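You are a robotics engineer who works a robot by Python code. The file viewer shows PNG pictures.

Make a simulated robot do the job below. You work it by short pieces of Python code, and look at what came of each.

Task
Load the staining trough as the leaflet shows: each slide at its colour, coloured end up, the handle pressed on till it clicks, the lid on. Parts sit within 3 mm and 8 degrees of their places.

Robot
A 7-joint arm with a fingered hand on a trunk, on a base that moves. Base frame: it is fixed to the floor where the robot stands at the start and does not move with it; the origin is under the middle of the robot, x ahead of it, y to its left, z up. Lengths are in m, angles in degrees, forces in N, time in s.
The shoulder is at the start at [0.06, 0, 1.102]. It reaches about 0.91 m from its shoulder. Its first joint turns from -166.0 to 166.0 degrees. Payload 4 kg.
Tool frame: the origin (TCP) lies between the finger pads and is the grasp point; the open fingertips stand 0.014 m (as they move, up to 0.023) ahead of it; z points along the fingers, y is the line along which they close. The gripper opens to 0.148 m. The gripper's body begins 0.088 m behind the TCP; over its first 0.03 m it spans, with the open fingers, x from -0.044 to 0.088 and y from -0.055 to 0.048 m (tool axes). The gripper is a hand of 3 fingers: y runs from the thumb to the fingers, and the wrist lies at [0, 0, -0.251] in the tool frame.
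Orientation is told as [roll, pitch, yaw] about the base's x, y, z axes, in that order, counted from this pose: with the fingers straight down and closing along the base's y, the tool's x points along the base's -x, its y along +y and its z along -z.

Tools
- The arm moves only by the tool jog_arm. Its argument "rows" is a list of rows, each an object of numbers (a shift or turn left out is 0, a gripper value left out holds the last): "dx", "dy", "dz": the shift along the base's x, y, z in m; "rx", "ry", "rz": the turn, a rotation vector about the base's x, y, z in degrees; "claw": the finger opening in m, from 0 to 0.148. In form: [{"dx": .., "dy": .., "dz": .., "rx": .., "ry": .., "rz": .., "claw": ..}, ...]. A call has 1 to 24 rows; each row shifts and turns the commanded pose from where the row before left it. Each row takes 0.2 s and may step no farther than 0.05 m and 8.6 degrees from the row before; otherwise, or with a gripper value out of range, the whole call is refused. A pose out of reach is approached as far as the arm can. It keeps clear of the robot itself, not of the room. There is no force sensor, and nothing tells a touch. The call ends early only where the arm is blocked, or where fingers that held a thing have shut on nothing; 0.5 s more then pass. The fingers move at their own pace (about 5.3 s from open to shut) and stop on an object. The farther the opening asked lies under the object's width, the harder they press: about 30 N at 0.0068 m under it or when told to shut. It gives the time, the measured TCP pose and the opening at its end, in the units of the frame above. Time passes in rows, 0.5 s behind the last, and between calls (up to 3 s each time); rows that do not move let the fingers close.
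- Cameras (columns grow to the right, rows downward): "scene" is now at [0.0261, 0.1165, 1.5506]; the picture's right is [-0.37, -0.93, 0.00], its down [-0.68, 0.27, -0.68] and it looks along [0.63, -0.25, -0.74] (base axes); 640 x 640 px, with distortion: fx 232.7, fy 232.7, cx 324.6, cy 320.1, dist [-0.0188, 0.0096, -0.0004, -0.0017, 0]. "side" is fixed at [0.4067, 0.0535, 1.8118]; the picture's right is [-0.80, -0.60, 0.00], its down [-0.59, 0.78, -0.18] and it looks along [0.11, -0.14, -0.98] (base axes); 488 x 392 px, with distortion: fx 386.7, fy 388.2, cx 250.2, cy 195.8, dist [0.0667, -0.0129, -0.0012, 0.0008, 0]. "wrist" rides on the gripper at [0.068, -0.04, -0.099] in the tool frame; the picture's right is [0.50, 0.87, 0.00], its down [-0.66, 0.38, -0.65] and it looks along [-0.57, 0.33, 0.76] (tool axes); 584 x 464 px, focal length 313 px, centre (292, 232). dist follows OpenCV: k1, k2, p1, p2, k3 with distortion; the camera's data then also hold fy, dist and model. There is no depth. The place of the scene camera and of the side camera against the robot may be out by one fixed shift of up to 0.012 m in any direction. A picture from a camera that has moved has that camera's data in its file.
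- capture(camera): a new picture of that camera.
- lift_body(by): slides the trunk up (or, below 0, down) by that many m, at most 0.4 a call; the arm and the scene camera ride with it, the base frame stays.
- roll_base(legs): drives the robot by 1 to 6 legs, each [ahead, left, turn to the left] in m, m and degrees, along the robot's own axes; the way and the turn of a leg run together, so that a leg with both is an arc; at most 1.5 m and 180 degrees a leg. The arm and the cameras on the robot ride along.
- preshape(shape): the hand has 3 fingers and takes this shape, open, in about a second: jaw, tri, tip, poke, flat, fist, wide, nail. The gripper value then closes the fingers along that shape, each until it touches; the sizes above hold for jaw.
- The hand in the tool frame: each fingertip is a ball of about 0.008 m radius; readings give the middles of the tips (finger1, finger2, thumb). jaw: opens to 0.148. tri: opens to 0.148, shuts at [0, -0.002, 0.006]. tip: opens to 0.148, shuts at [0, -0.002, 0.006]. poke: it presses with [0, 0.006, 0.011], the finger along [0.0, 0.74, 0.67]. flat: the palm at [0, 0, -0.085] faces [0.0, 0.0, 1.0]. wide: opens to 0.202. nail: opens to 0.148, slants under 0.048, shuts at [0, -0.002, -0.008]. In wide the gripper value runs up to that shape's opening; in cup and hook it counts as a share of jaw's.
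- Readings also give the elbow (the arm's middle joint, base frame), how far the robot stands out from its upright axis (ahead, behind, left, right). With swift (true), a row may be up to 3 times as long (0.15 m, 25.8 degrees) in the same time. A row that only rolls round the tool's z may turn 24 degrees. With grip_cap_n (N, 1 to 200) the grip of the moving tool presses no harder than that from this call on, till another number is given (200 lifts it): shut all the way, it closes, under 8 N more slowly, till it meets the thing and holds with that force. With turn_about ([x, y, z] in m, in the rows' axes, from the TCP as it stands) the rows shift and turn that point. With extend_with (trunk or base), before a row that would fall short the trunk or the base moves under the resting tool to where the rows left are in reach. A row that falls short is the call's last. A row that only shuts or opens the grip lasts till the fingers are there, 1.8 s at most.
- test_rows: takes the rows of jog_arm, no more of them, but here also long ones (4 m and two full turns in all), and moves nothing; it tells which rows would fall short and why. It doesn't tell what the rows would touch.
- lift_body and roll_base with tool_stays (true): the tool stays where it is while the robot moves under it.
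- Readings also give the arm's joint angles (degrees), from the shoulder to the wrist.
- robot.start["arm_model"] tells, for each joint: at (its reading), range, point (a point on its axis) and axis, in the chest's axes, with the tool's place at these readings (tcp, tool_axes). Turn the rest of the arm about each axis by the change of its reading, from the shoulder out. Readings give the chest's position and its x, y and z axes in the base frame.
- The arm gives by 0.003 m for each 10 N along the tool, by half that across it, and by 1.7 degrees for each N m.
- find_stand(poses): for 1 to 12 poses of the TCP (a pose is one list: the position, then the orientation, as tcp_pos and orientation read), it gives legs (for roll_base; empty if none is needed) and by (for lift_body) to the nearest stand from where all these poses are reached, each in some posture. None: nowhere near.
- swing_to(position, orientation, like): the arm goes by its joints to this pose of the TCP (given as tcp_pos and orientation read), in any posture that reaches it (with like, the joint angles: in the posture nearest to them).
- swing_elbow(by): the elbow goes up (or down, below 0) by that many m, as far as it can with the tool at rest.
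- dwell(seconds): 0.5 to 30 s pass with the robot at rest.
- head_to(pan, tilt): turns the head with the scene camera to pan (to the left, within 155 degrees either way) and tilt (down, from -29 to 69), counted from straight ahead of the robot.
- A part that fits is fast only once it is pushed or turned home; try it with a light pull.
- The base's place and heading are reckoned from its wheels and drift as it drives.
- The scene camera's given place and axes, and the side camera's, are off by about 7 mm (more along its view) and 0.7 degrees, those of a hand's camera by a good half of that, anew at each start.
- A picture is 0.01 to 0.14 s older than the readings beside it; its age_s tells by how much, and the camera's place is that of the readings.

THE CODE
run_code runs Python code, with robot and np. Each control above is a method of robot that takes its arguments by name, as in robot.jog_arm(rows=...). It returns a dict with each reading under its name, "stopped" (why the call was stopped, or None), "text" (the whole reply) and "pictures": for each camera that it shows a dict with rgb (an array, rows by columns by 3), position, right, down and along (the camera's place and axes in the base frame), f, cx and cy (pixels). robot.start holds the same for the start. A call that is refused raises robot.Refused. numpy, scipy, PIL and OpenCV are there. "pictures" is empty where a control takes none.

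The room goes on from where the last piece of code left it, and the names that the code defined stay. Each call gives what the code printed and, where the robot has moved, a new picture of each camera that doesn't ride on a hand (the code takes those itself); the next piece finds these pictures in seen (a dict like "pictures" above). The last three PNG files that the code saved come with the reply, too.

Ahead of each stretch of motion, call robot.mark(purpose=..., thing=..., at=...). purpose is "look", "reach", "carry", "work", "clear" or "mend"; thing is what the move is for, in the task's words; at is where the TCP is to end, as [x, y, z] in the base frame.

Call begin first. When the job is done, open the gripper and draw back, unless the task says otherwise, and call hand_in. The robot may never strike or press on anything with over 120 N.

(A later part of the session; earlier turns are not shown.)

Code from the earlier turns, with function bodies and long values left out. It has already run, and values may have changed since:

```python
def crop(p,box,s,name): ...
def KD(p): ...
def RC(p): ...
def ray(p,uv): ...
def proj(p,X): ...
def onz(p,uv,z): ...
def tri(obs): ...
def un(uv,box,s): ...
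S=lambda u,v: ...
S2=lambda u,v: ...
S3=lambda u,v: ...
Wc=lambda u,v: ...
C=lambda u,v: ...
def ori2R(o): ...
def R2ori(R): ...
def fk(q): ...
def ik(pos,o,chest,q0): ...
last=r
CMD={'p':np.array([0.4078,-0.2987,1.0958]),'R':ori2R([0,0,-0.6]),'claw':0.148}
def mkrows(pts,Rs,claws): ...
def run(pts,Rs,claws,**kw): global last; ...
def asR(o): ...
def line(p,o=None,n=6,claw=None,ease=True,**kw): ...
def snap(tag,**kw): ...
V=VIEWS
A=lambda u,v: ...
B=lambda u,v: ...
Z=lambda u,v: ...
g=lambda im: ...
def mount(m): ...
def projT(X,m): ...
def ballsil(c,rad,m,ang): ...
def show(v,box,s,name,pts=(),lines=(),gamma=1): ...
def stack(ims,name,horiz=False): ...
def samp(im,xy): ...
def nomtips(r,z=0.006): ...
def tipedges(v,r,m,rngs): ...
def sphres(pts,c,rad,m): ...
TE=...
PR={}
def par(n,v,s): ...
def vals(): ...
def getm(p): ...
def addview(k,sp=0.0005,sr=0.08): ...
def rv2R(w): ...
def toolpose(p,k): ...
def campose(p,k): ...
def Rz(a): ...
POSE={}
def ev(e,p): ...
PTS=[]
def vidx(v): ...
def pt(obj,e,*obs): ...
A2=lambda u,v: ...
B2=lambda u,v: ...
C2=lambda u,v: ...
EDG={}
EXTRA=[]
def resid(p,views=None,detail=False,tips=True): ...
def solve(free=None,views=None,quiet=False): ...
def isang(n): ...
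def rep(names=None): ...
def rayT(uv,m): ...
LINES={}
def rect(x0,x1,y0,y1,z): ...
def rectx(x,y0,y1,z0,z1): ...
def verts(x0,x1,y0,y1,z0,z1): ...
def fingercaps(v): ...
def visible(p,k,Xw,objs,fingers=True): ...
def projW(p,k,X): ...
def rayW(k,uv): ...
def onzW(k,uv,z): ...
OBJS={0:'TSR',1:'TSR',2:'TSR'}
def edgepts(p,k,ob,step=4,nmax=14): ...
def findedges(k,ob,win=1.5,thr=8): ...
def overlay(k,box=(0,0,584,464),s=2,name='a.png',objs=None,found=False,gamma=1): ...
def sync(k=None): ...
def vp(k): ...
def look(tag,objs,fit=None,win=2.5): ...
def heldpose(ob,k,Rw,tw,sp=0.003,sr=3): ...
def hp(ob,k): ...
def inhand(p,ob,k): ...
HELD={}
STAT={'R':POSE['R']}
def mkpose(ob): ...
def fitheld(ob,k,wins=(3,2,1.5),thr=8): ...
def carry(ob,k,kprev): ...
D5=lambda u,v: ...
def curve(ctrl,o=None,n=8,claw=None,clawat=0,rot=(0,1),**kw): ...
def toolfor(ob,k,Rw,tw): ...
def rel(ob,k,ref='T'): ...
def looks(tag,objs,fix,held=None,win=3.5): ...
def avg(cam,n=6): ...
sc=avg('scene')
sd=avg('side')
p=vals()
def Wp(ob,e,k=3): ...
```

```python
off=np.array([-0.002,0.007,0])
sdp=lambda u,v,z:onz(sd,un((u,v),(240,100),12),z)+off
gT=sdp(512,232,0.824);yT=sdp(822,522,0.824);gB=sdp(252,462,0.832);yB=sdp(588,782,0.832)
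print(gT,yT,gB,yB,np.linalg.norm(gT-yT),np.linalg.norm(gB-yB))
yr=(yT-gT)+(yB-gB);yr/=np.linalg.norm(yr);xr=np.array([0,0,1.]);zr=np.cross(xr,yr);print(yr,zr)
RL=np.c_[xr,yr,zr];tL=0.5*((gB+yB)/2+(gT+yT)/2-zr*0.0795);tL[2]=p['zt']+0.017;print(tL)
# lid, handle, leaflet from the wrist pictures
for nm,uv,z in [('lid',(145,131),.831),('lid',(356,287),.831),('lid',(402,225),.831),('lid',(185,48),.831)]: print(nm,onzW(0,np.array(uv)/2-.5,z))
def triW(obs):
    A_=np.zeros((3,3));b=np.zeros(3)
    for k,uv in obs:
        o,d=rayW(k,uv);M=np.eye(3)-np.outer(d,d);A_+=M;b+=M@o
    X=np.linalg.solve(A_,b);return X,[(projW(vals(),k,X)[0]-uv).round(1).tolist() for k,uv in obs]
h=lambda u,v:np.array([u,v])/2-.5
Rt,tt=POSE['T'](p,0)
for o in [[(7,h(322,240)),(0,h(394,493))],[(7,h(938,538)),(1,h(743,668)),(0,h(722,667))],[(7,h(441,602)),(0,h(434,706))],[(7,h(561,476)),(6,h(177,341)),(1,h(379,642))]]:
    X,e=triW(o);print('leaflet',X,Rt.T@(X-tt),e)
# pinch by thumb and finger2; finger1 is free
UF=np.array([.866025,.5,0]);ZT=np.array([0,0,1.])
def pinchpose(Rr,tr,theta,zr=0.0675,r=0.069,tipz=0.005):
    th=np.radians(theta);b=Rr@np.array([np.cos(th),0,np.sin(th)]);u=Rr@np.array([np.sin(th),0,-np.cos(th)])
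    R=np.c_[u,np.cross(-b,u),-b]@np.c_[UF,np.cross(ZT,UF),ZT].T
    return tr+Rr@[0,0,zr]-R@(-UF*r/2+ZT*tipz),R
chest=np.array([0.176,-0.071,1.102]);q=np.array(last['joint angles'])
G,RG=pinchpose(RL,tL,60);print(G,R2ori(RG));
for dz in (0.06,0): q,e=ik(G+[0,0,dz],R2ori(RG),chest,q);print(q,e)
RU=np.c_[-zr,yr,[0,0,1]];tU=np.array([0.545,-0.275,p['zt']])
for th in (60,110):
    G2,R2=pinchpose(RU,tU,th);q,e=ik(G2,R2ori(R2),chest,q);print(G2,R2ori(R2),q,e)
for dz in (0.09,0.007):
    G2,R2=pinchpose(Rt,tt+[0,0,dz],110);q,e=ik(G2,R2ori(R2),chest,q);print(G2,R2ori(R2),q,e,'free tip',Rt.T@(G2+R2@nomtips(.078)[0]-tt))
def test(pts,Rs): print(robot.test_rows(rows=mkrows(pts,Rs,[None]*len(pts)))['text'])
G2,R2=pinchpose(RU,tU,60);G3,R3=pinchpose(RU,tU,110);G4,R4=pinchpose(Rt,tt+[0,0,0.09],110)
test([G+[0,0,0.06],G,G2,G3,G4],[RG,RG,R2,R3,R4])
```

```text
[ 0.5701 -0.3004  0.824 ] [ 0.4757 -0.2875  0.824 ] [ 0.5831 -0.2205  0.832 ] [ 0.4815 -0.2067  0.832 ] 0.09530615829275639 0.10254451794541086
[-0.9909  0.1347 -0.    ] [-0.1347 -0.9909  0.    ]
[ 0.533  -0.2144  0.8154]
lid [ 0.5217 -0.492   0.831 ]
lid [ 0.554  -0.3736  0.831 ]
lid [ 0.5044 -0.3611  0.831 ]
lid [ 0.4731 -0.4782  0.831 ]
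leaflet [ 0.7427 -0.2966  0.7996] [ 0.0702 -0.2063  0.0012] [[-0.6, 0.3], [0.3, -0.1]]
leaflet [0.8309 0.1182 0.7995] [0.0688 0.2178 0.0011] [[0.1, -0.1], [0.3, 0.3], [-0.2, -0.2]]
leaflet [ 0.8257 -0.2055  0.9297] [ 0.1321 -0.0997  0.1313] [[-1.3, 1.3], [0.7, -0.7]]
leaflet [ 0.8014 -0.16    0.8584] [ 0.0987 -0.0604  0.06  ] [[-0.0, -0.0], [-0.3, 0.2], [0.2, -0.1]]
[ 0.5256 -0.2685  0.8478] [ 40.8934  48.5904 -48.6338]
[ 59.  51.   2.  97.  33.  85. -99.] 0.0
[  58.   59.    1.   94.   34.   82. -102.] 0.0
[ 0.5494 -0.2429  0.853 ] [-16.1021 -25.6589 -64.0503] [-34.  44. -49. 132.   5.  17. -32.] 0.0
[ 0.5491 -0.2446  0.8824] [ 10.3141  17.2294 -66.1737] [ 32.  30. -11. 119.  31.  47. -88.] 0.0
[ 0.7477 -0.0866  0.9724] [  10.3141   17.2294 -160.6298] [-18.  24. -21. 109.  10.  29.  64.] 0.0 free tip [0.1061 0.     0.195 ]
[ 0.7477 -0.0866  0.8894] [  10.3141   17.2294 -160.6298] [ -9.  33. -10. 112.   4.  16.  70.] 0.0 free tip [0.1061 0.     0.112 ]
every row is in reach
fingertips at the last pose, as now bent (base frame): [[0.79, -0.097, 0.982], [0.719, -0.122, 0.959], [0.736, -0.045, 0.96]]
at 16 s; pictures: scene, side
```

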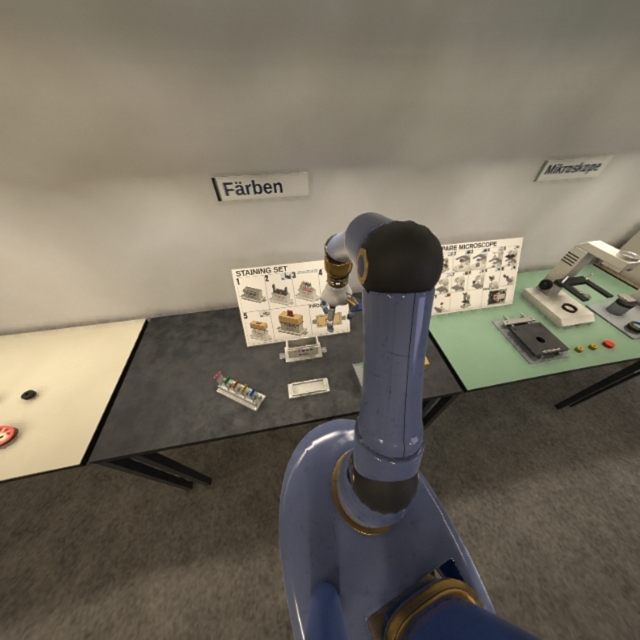

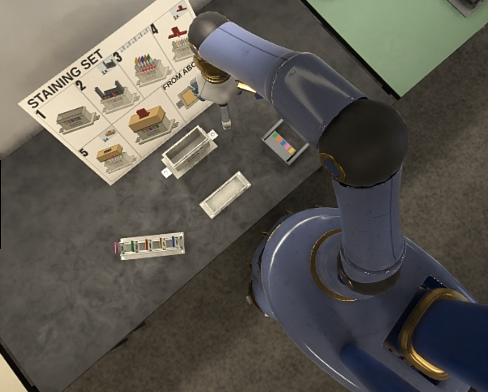

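```python
sync()
robot.mark(purpose='mend',thing='slide rack',at=G.tolist())
curve([G+[0.02,0,0.15],G+[0,0,0.06]],RG,n=15,claw=0.14)
snap('over lying rack');k=len(V)-1;addview(k);OBJS[k]='TSR'
for n,v,sg in [('L_x',tL[0],.004),('L_y',tL[1],.004),('L_a',0,.03)]: par(n,v,sg)
RSTAT={0:STAT['R'],7:lambda p,k:(Rz(p['L_a'])@RL,np.array([p['L_x'],p['L_y'],p['zt']+p['wx1']]))}
STAT['R']=lambda p,k:RSTAT[max(j for j in RSTAT if j<=k)](p,k)
overlay(k,name='a.png')
```

```text
sync [0.3696 0.6964 0.4832] [-0.1879 -0.0838 -0.1519]
t 19.3 stopped None | cmd [ 0.5256 -0.2685  0.9078] [ 40.89  48.59 -48.63] | read [0.5251, -0.27, 0.9077] [41.2, 48.2, -48.3] open 0.1412
  tips [[0.068, 0.0393, 0.0052], [-0.0684, 0.039, 0.0059], [-0.0002, -0.0782, 0.0058]] q [57.6, 50.8, 0.5, 96.9, 33.7, 85.9, -100.0] chest [0.1759, -0.0707, 1.1022]
view 8 over lying rack [ 0.4487 -0.3263  0.9905] [0.5482 0.3635 0.7532] [ 0.6302  0.4125 -0.6578] noise 6.19
at 19 s; pictures: scene, side, w.png, a.png
```

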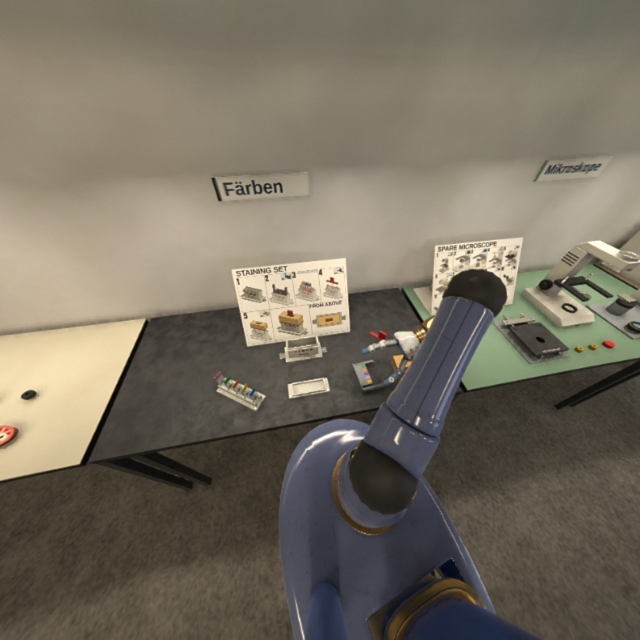

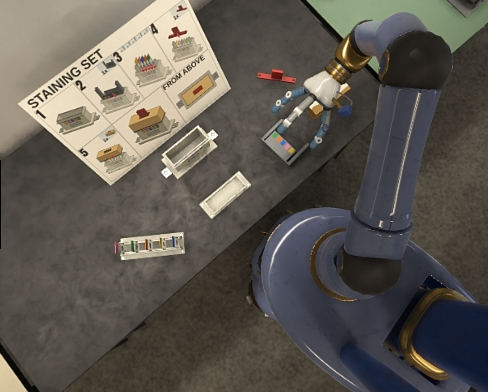

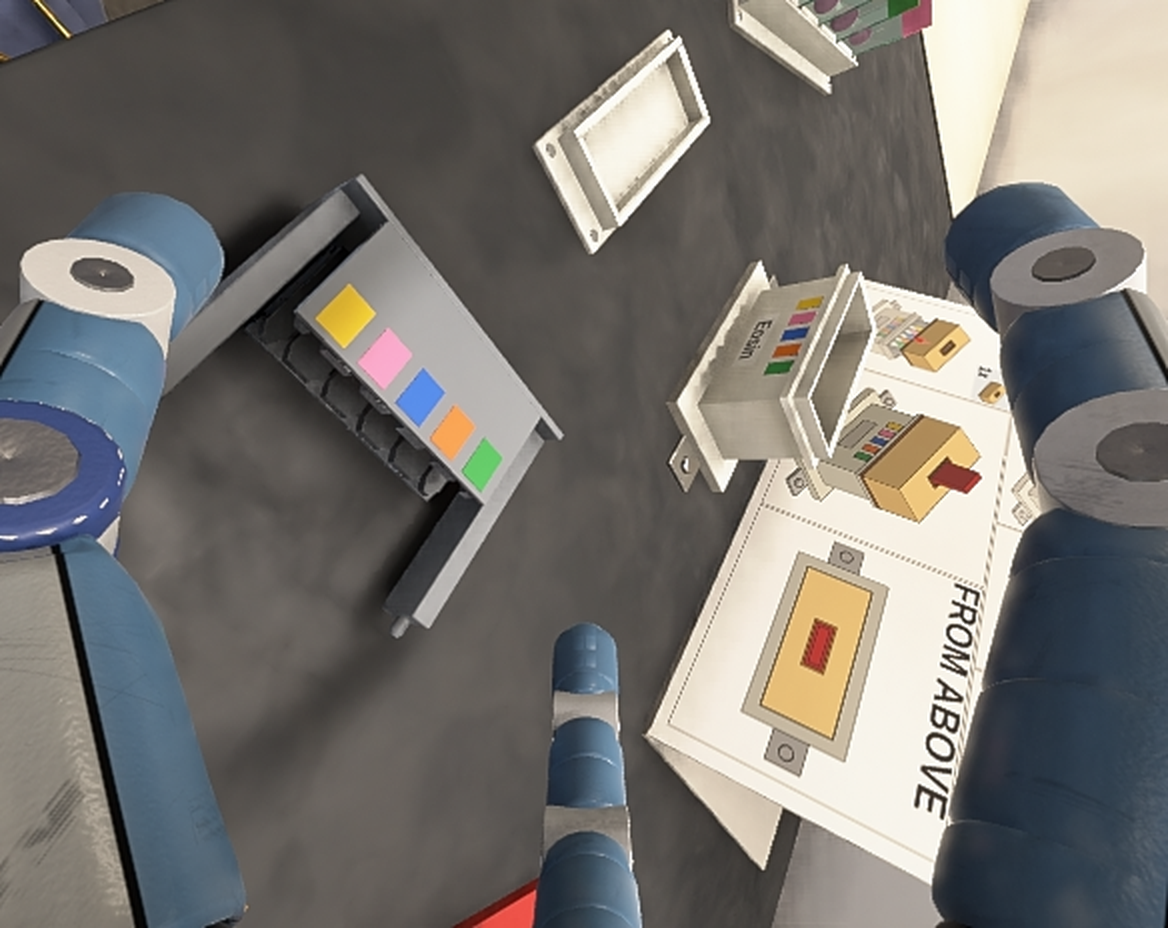

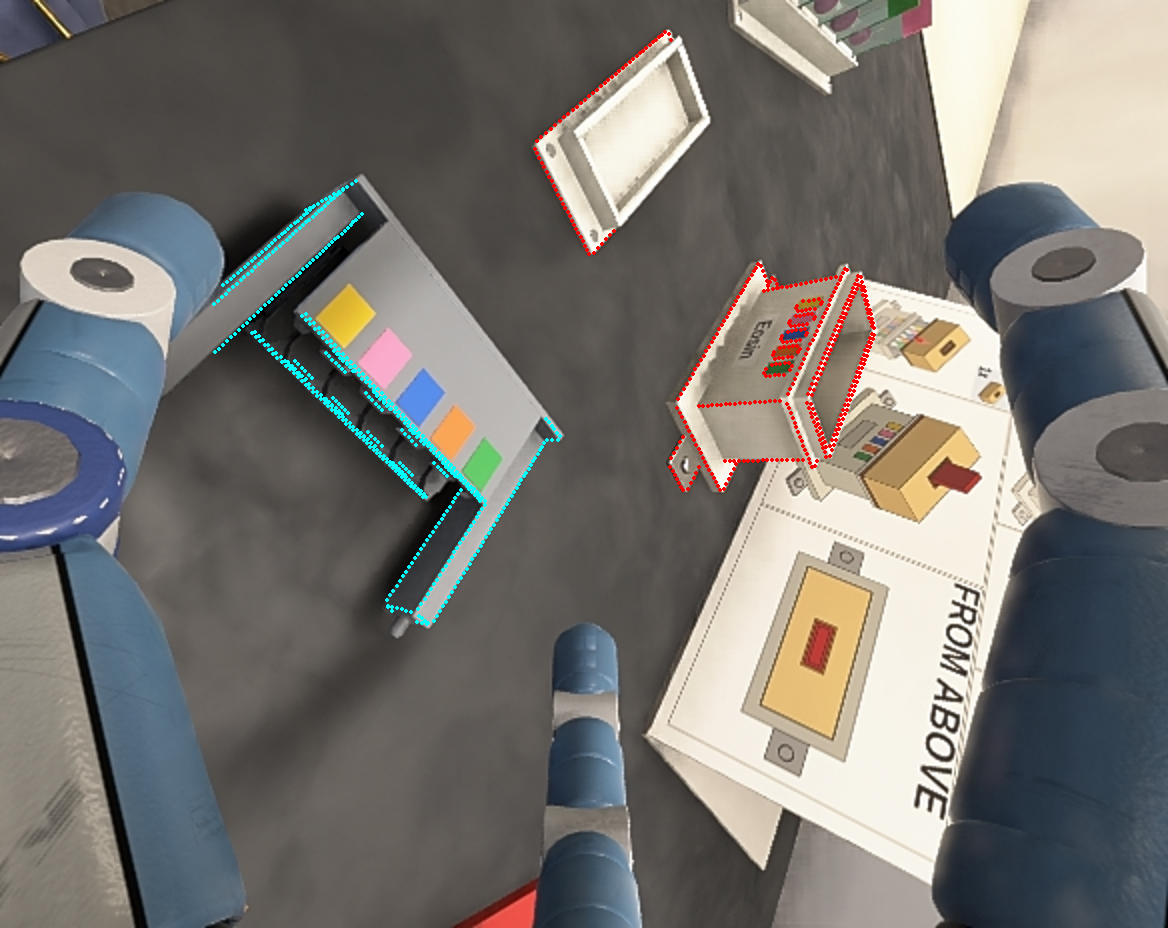

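```python
for j in range(-2,3):
    LINES['R']+=rectx('wx1',f'{j}*pitch-rpw',f'{j}*pitch+rpw','rz0','rz1')
LINES['R']+=[('wx1,-fy,0','wx1,fy,0'),('wx1,-wy,fh','wx1,-wy,wh'),('wx1,wy,fh','wx1,wy,wh')]
PR['rz1'][0]=0.038
par('tf',0.008,0.003);PTS+= [(6,'T','tx-tw,-ty+tw,tf',np.array([462,146])/3-.5),(6,'T','tx-tw,ty-tw,tf',np.array([855,370])/3-.5)]
LINES['T']+=[('tx-tw,-ty+tw,tf','tx-tw,ty-tw,tf')]
par('tipz',0.005,0.003)
_nom=nomtips
def tipres(p):
    m=getm(p);return np.concatenate([sphres(TE2[k][i],c,p['tiprad'],m)/3.0 for k in TE2 for i,c in enumerate(nomtips(p[f'rv{k}'],p['tipz']))])
TE2=dict(TE);TE.clear();EXTRA.append(lambda p:tipres(p) if USETIPS[0] else np.zeros(0));USETIPS=[False]
def full():
    USETIPS[0]=True;solve();USETIPS[0]=False
for w in (2.5,1.5):
    [findedges(8,o,w) for o in 'TSR'];findedges(6,'T');full()
rep([n for n in PR if n[0] not in 'vh']);rep(vp(8))
overlay(8,(60,0,460,330),3,'a.png')
```

```text
iters 7 rms 0.997 n 3883
iters 6 rms 0.928 n 3898
m0=-0.4±0.4; m1=0.8±0.2; m2=6.3±0.7; m3=-0.37°±0.03; m4=-0.15°±0.04; m5=0.36°±0.06; tiprad=8.7±0.2; rv0=81.3±0.4; rv1=63.0±0.3; rv2=35.8±0.3; zt=799.7±0.6; T_x=717.5±0.5; T_y=-80.2±0.3; T_a=-12.19°±0.06; bx=35.0±0.1; by=70.0±0.1; bz=7.1±0.2; tx=21.2±0.0; ty=56.3±0.1; th=69.2±0.2; tw=3.6±0.0; lw=3.9±0.0; lz=61.6±0.2; lt=2.0±1.0; pitch=15.0±0.0; pw=5.0±0.0; pz0=39.3±0.2; pz1=53.9±0.2; tabx=11.9±0.1; taby=91.8±0.1; tabz=2.0±0.2; S_x=570.8±0.4; S_y=-48.4±0.3; S_a=-12.28°±0.07; sx=26.2±0.1; sy=70.1±0.1; sz=2.4±0.2; R_x=570.4±0.4; R_y=-48.9±0.3; R_a=-12.18°±0.06; R_z=5.2±0.2; px=8.7±0.0; py0=44.0±0.1; py1=51.6±0.1; ph=79.6±0.1; wx0=14.7±0.0; wx1=16.8±0.0; wy=39.0±0.1; wh=41.1±0.1; pin=6.2±0.2; rz0=24.1±0.1; rz1=39.3±0.1; rpw=5.1±0.0; kx0=9.5±0.0; kx1=13.7±0.0; kw=4.6±0.0; kh=41.2±0.1; fh=2.0±0.1; rv3=22.6±0.3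; fy=51.6±0.1; L_x=531.7±0.4; L_y=-216.1±0.3; L_a=0.12°±0.07; tf=8.3±0.3; tipz=4.3±0.7
v8_0=-0.5±0.3; v8_1=0.2±0.4; v8_2=-0.4±0.3; v8_3=0.13°±0.04; v8_4=-0.10°±0.05; v8_5=-0.01°±0.05
at 19 s; pictures: a.png
```

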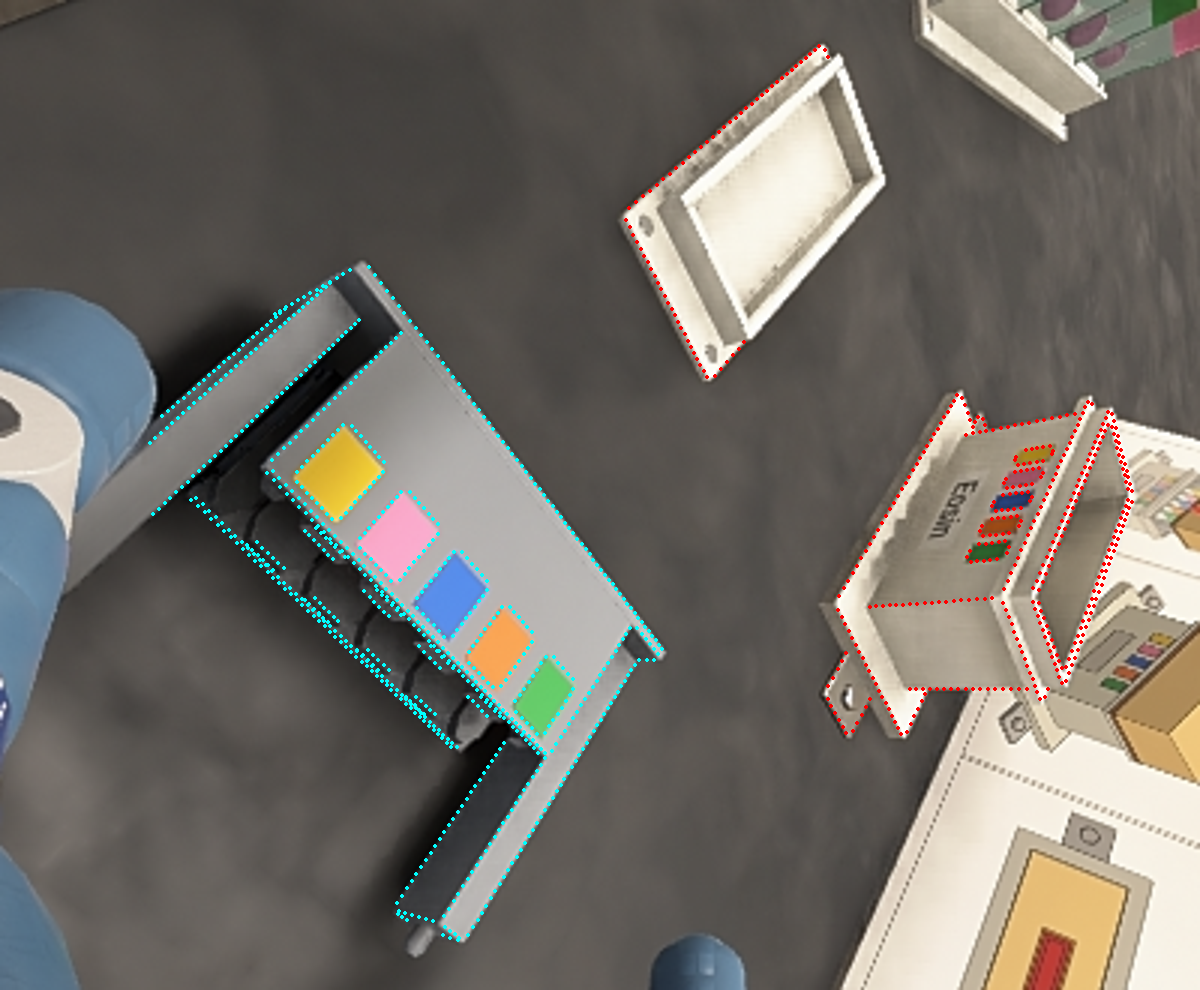

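```python
sync();p=vals();RLy,tLy=POSE['R'](p,8)
G,RG=pinchpose(RLy,tLy,60,zr=0.067);print(G)
line(G,RG,n=6,claw=0.134)
k=looks('at lying posts','TSR','TSR')
def tipsin(ob,k):
    p=vals();R,t=toolpose(p,k);Ro,to=POSE[ob](p,k);print('tips in',ob,((V[k]['tips']@R.T+t-to)@Ro*1000).round(1).tolist())
tipsin('R',k)
```

```text
sync [-0.757  -1.2894 -0.6204] [ 0.0409 -0.4762  0.1242]
[ 0.5246 -0.2697  0.8489]
t 20.8 stopped None | cmd [ 0.5246 -0.2697  0.8489] [ 40.89  48.59 -48.51] | read [0.5231, -0.2707, 0.8481] [40.5, 48.8, -48.8] open 0.1331
  tips [[0.0636, 0.038, 0.0058], [-0.0648, 0.0374, 0.0055], [0.0008, -0.0767, 0.0064]] q [57.7, 59.0, 0.7, 93.7, 33.4, 81.8, -102.1] chest [0.176, -0.071, 1.1022]
view 9 at lying posts [ 0.4482 -0.3263  0.9328] [0.557  0.3644 0.7464] [ 0.622   0.4126 -0.6655] noise 5.28
iters 3 rms 1.074 n 525
v9_0=0.9±0.0; v9_1=0.9±0.0; v9_2=-0.1±0.0; v9_3=-0.09°±0.02; v9_4=-0.16°±0.02; v9_5=0.00°±0.01
tool [ 0.5244 -0.2694  0.8483] [ 40.5658  48.6237 -48.7041] [135, 26, 358] err mm [-0.1334  0.3443 -0.6083]
tips in R [[92.9, -1.1, 11.5], [-3.5, -64.5, 67.7], [-3.8, 67.1, 67.2]]
at 21 s; pictures: scene, side, w.png
```

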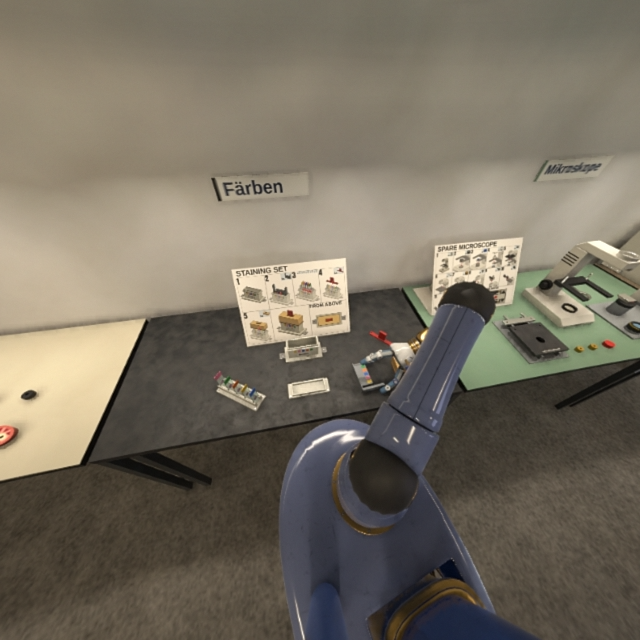

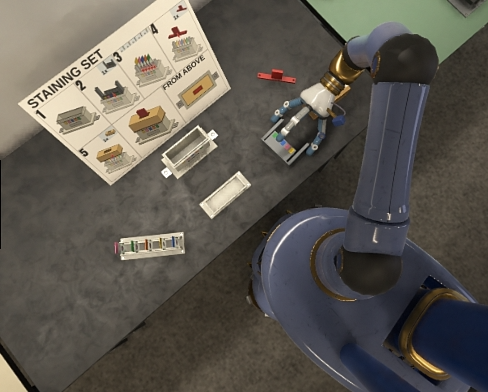

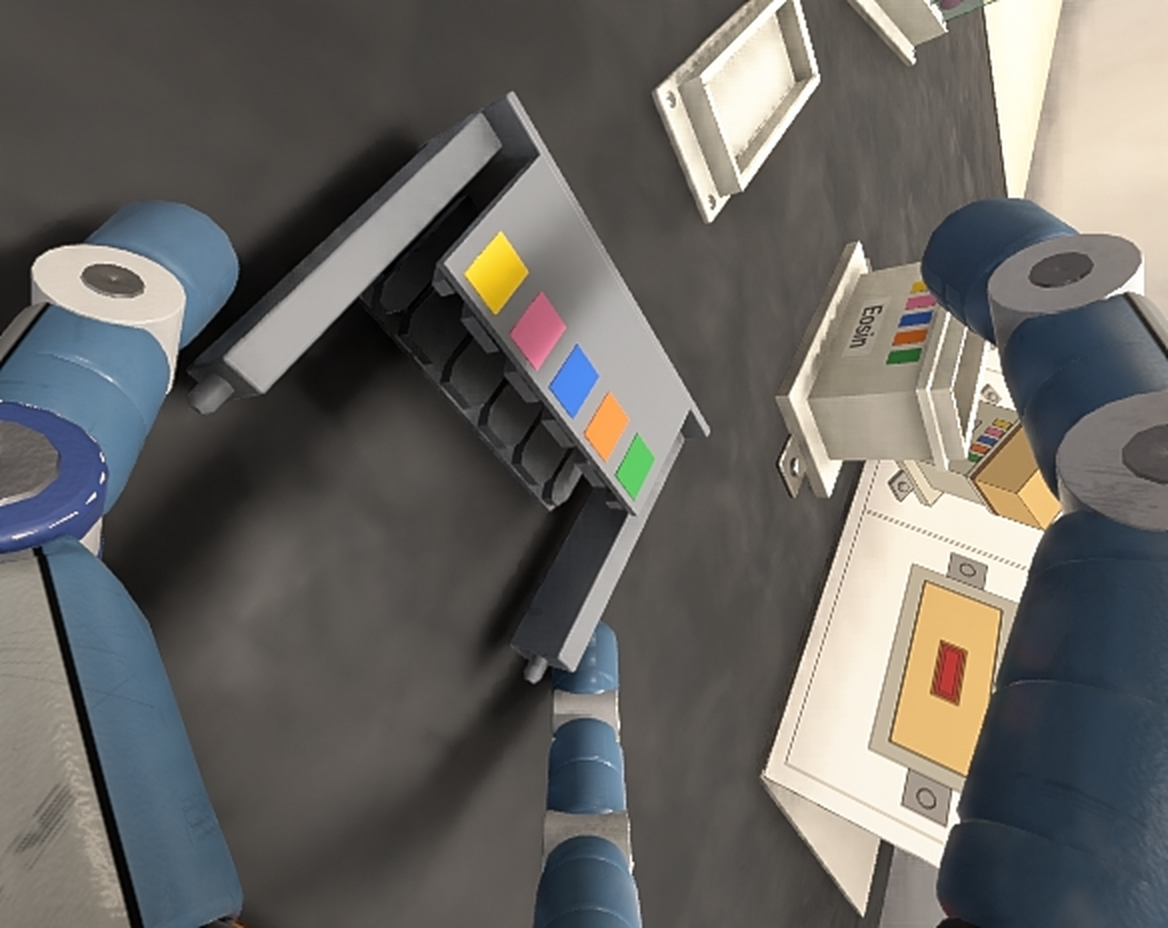

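```python
line(CMD['p']+[0,0,0.0007],None,n=5,claw=0.114,grip_cap_n=7)
k=looks('posts pinched','TSR','TS')
heldpose('R',k,*STAT['R'](vals(),k));fitheld('R',k);tipsin('R',k)
```

```text
t 23.1 stopped None | cmd [ 0.5246 -0.2697  0.8496] [ 40.89  48.59 -48.51] | read [0.5241, -0.2695, 0.8487] [40.5, 48.7, -48.9] open 0.1131
  tips [[0.0516, 0.0295, 0.0068], [-0.0574, 0.0347, 0.006], [-0.0006, -0.0686, 0.005]] q [57.6, 58.7, 0.7, 94.0, 33.5, 81.6, -102.0] chest [0.176, -0.071, 1.1022]
view 10 posts pinched [ 0.4497 -0.3253  0.9322] [0.557  0.3634 0.7468] [ 0.6226  0.4124 -0.6651] noise 1.33
iters 1 rms 0.724 n 84
v10_0=-0.1±0.2; v10_1=0.5±0.2; v10_2=0.4±0.2; v10_3=0.01°±0.07; v10_4=-0.12°±0.04; v10_5=0.10°±0.05
tool [ 0.5248 -0.2687  0.8489] [ 40.6487  48.6766 -48.6169] [52, 26] err mm [ 0.2104  1.0302 -0.7177]
iters 4 rms 1.319 n 362
hR10_0=-0.6±0.0; hR10_1=1.2±0.0; hR10_2=-0.3±0.1; hR10_3=0.39°±0.05; hR10_4=1.70°±0.06; hR10_5=-0.23°±0.04
R world [ 0.5319 -0.2156  0.8179] [163.3269 -88.6603 -79.8004] 278
tips in R [[79.4, 1.1, 16.1], [1.6, -57.3, 65.6], [-0.4, 60.5, 65.6]]
at 23 s; pictures: scene, side, w.png
```

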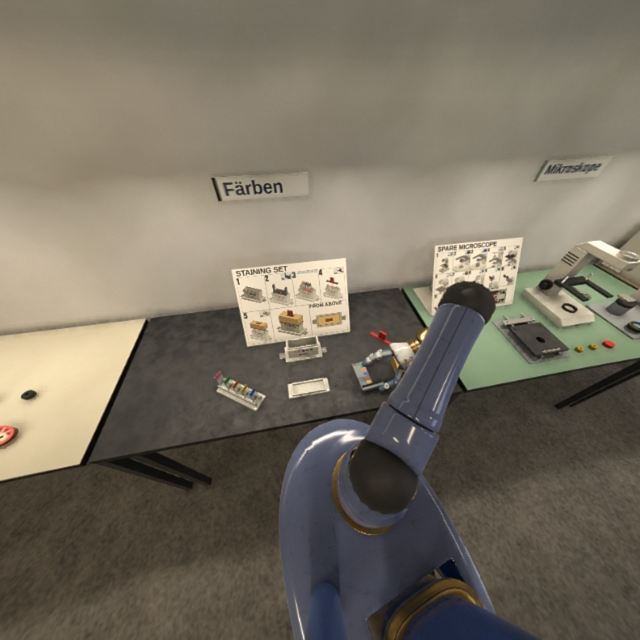

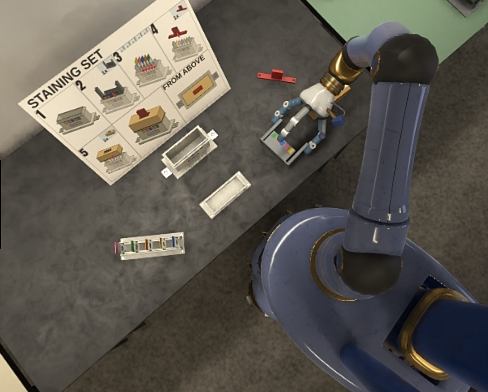

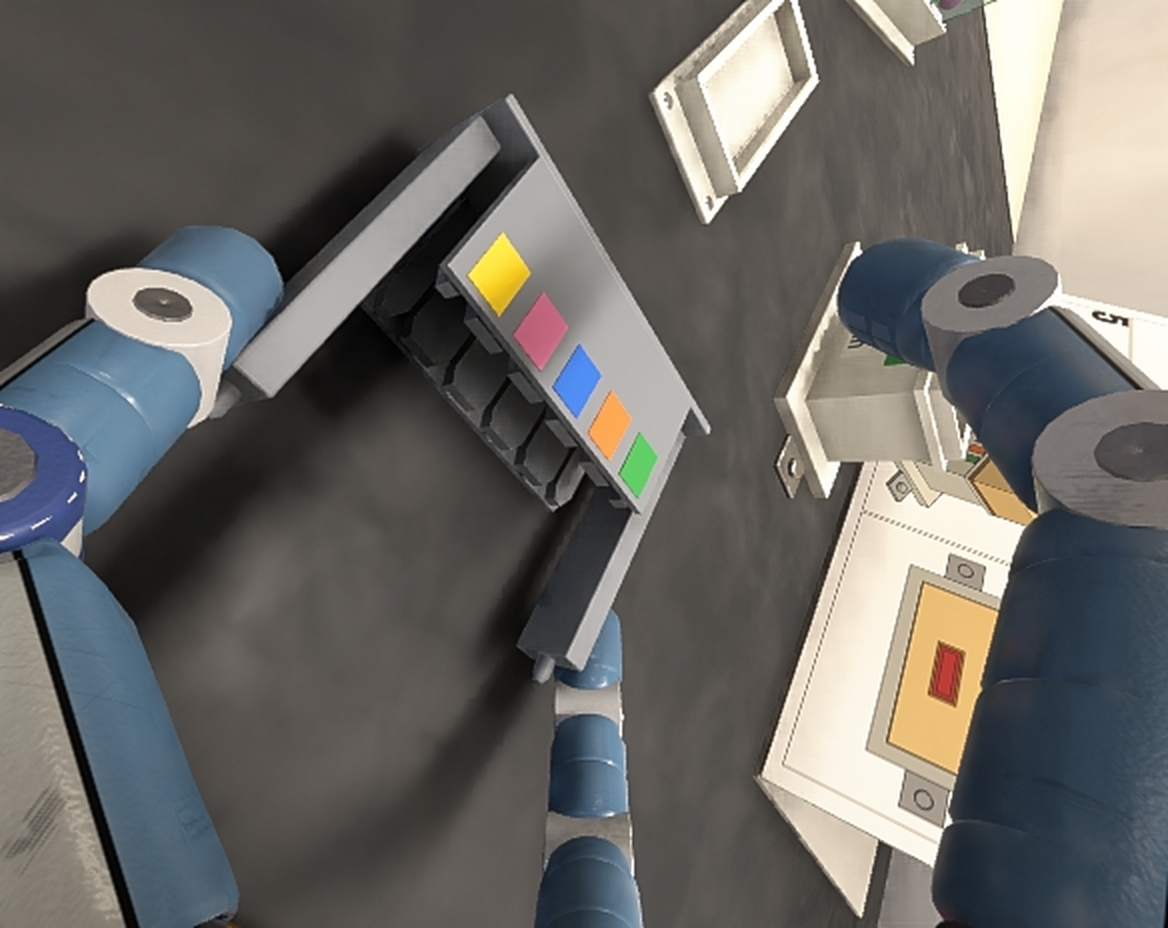

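```python
sync();p=vals()
nL=RLy[:,2].copy();yL=RLy[:,1].copy();up=np.array([0,0,1.])
edge=tLy-up*p['wx1'];ax=np.cross(nL,up)
n=9;t=np.arange(1,n+1)/n;s_=0.5*t+0.5*(3*t**2-2*t**3)
Rs=[rv2R(ax*np.radians(43)*a) for a in s_]
pts=[edge+Q@(CMD['p']-edge)+up*0.005*a for Q,a in zip(Rs,s_)]
run(pts,[Q@CMD['R'] for Q in Rs],[None]*n)
k=looks('half up','TSR','TS','R')
overlay(k,name='a.png')
```

```text
sync [ 0.2104  1.0302 -0.7177] [-0.0424  0.1783  0.0793]
t 25.3 stopped None | cmd [ 0.5311 -0.2213  0.8768] [  8.5   14.7  -66.61] | read [0.5306, -0.2225, 0.8774] [8.7, 14.4, -67.0] open 0.1132
  tips [[0.0531, 0.0316, 0.0067], [-0.0574, 0.0347, 0.006], [-0.0006, -0.0686, 0.005]] q [32.0, 26.0, -6.2, 127.1, 28.0, 39.0, -84.0] chest [0.1758, -0.0706, 1.1022]
view 11 half up [ 0.4645 -0.2031  0.9834] [0.6098 0.7516 0.2513] [ 0.551  -0.1741 -0.8162] noise 3.67
iters 1 rms 0.719 n 39
v11_0=-0.6±0.2; v11_1=1.0±0.2; v11_2=0.5±0.3; v11_3=0.06°±0.07; v11_4=-0.02°±0.06; v11_5=0.12°±0.04
tool [ 0.5302 -0.2211  0.8779] [  8.7719  14.4039 -66.8079] [15, 18] err mm [-0.8862  0.2173  1.0953]
at 25 s; pictures: scene, side, w.png, a.png
```

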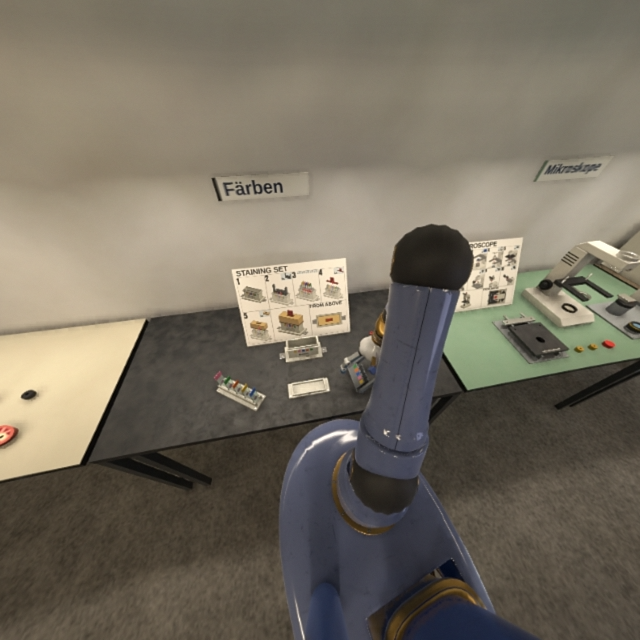

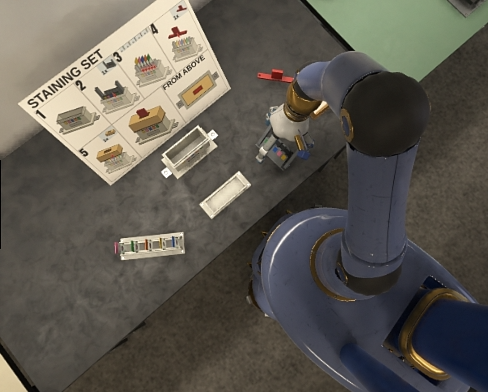

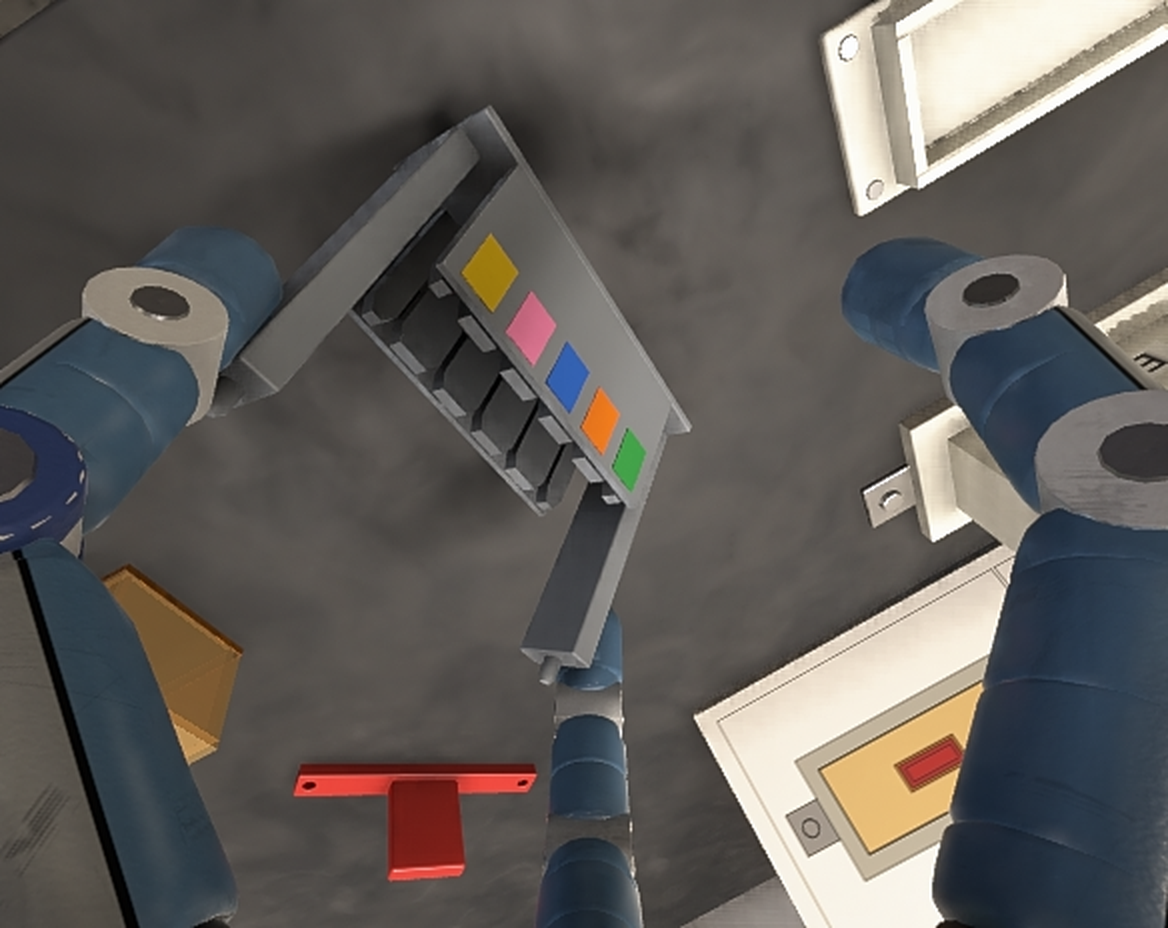

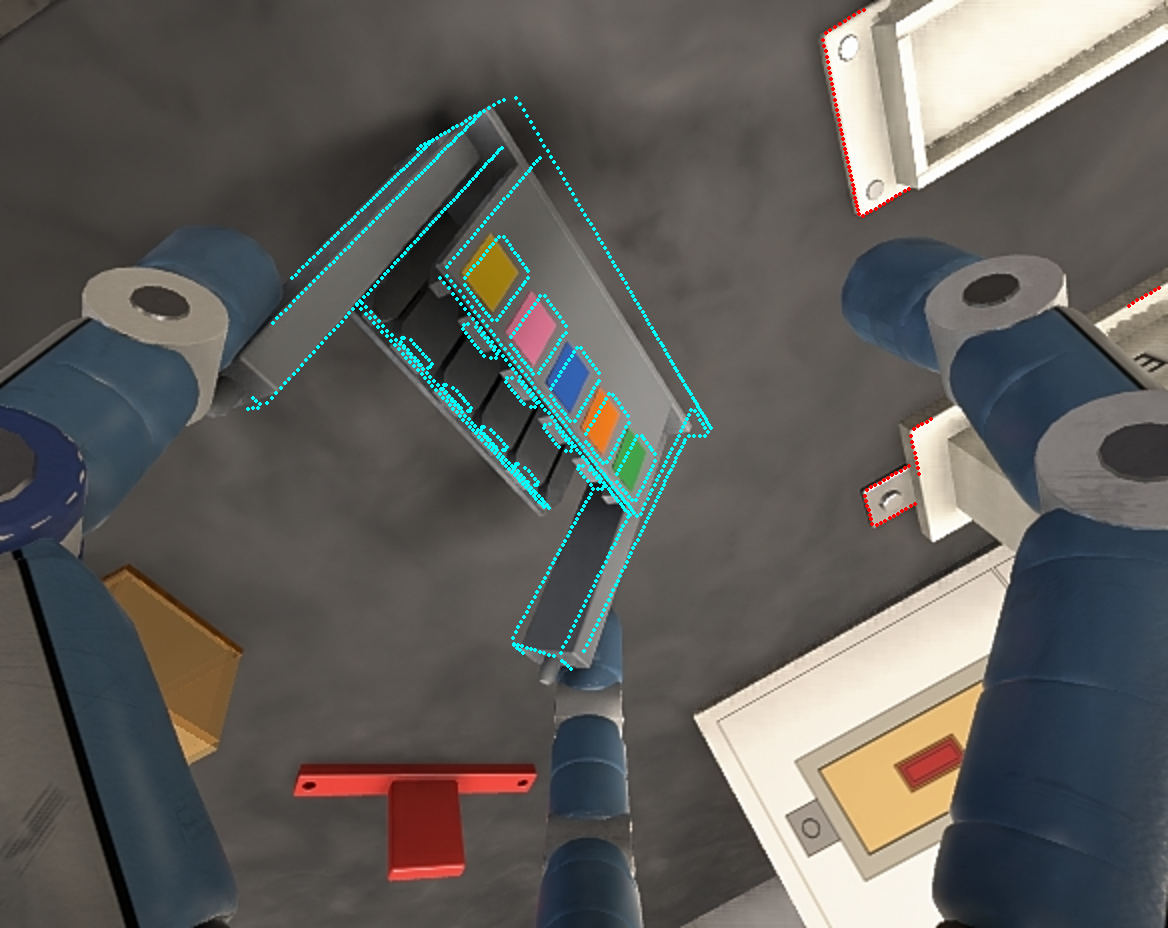

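```python
def init(ob,k,L):
    n=len(PTS);EDG.pop((k,ob),None)
    for e,uv in L: PTS.append((k,ob,e,np.array(uv,float)))
    for i,nm in enumerate(hp(ob,k)): PR[nm][2]=0.02 if i<3 else 0.5
    solve(hp(ob,k),[k]);del PTS[n:]
    heldpose(ob,k,*POSE[ob](vals(),k))
init('R',10,[('wx1,fy,0',h(512,94)),('wx1,-fy,0',h(711,430)),('px,-py1,ph',h(582,670)),('px,py0,ph',h(271,398)),('wx1,wy,wh',h(446,264)),('-px,-py0,ph',h(518,645))]);fitheld('R',10,(1.5,1.2));tipsin('R',10)
init('R',11,[('wx1,fy,0',h(490,106)),('wx1,-fy,0',h(692,429)),('px,-py1,ph',h(586,667)),('px,py0,ph',h(277,392)),('wx1,wy,wh',h(442,261)),('-px,-py0,ph',h(521,650))]);fitheld('R',11,(1.5,1.2));tipsin('R',11)
def rackstate(k):
    R,t=POSE['R'](vals(),k);print('tilt from upright',np.degrees(np.arccos(R[2,2])).round(1),'corner heights',[round((Wp('R',e,k)[2]-PR['zt'][0])*1000,1) for e in('-wx1,fy,0','-wx1,-fy,0','wx1,fy,0','wx1,-fy,0')])
rackstate(10);rackstate(11)
overlay(11,(80,30,380,360),4,'a.png')
```

```text
iters 6 rms 0.71 n 96
iters 2 rms 1.076 n 428
hR10_0=0.1±0.0; hR10_1=0.2±0.0; hR10_2=-0.2±0.0; hR10_3=0.23°±0.04; hR10_4=0.05°±0.05; hR10_5=0.33°±0.03
R world [ 0.5325 -0.2151  0.8164] [ -5.6795 -88.7547  88.5996] 344
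tips in R [[80.0, 0.7, 20.3], [-0.3, -57.5, 65.7], [-1.4, 60.4, 66.8]]
iters 9 rms 0.798 n 51
iters 4 rms 1.059 n 400
hR11_0=0.4±0.0; hR11_1=0.3±0.0; hR11_2=-0.3±0.0; hR11_3=0.47°±0.03; hR11_4=0.19°±0.04; hR11_5=0.17°±0.03
R world [ 0.5327 -0.2092  0.8124] [ -0.2672 -39.3177  83.0668] 361
tips in R [[86.7, -1.0, 28.5], [-0.7, -57.6, 65.8], [-1.2, 60.3, 66.5]]
tilt from upright 88.8 corner heights [np.float64(-0.2), np.float64(0.1), np.float64(33.5), np.float64(33.7)]
tilt from upright 39.3 corner heights [np.float64(1.9), np.float64(2.2), np.float64(23.2), np.float64(23.6)]
at 25 s; pictures: a.png
```

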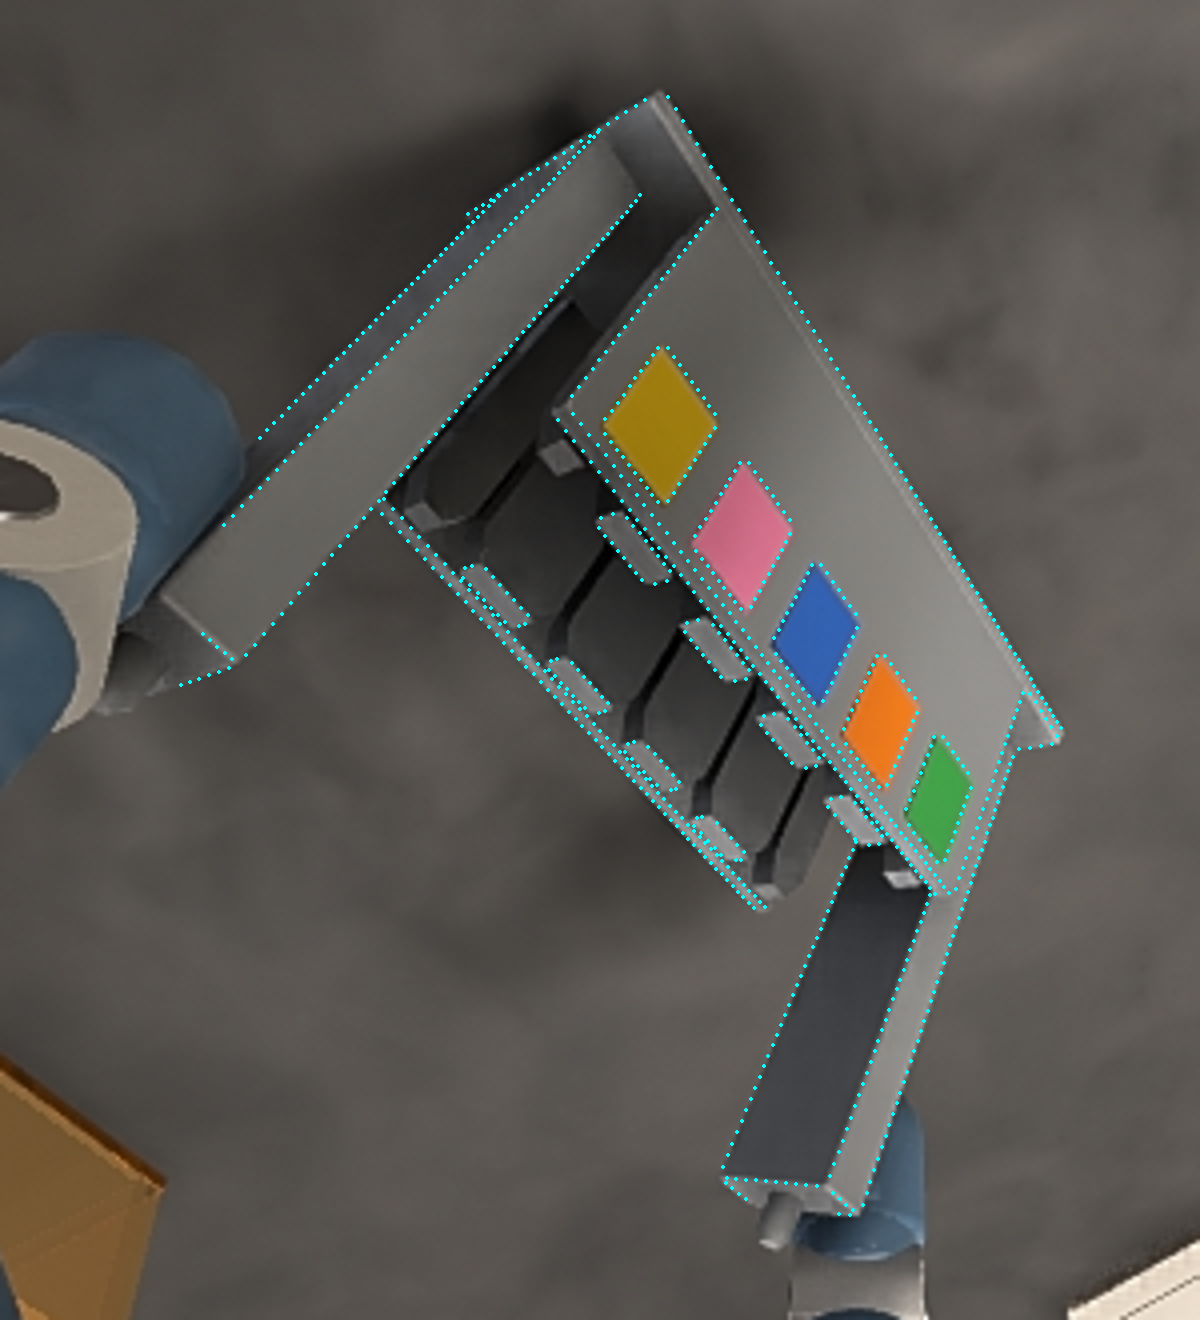

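```python
sync();p=vals();Rr,tr=POSE['R'](p,11)
edge=tr+Rr@[-0.0155,0,-0.003];pin=tr+Rr@[-0.001,0,0.066];ax=np.cross(Rr[:,2],up);ax/=np.linalg.norm(ax)
dz=p['zt']-0.0007-edge[2];print(edge,dz)
n=6;t=np.arange(1,n+1)/n;s_=0.5*t+0.5*(3*t**2-2*t**3)
pts=[CMD['p']+(edge+rv2R(ax*np.radians(39.3)*a)@(pin-edge)-pin)+up*dz*min(1,a*4) for a in s_]
run(pts,[CMD['R']]*n,[None]*n)
k=looks('upright','TSR','TS','R')
Q=rv2R(ax*np.radians(39.3));heldpose('R',k,Q@Rr,edge+Q@(tr-edge)+up*dz)
overlay(k,name='a.png')
```

```text
sync [-0.8862  0.2173  1.0953] [-0.1699 -0.3623 -0.2706]
[ 0.5315 -0.2192  0.8002] -0.0012641627365652663
t 26.8 stopped None | cmd [ 0.5363 -0.1745  0.8831] [  8.77  14.4  -66.81] | read [0.5369, -0.1722, 0.8811] [8.3, 14.7, -66.9] open 0.1132
  tips [[0.0531, 0.0316, 0.0067], [-0.0574, 0.0347, 0.006], [-0.0006, -0.0686, 0.005]] q [26.6, 23.1, -3.9, 131.0, 29.2, 36.6, -78.0] chest [0.1761, -0.0708, 1.1022]
view 12 upright [ 0.4716 -0.1546  0.9891] [0.6118 0.7514 0.2471] [ 0.5434 -0.1723 -0.8216] noise 1.67
iters 2 rms 0.704 n 94
v12_0=-0.1±0.1; v12_1=0.5±0.1; v12_2=0.7±0.2; v12_3=0.01°±0.04; v12_4=-0.04°±0.05; v12_5=0.01°±0.03
tool [ 0.537  -0.1721  0.8826] [  8.3331  14.6548 -66.9171] [59, 29] err mm [ 0.7572  2.4167 -0.5068]
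at 27 s; pictures: scene, side, w.png, a.png
```

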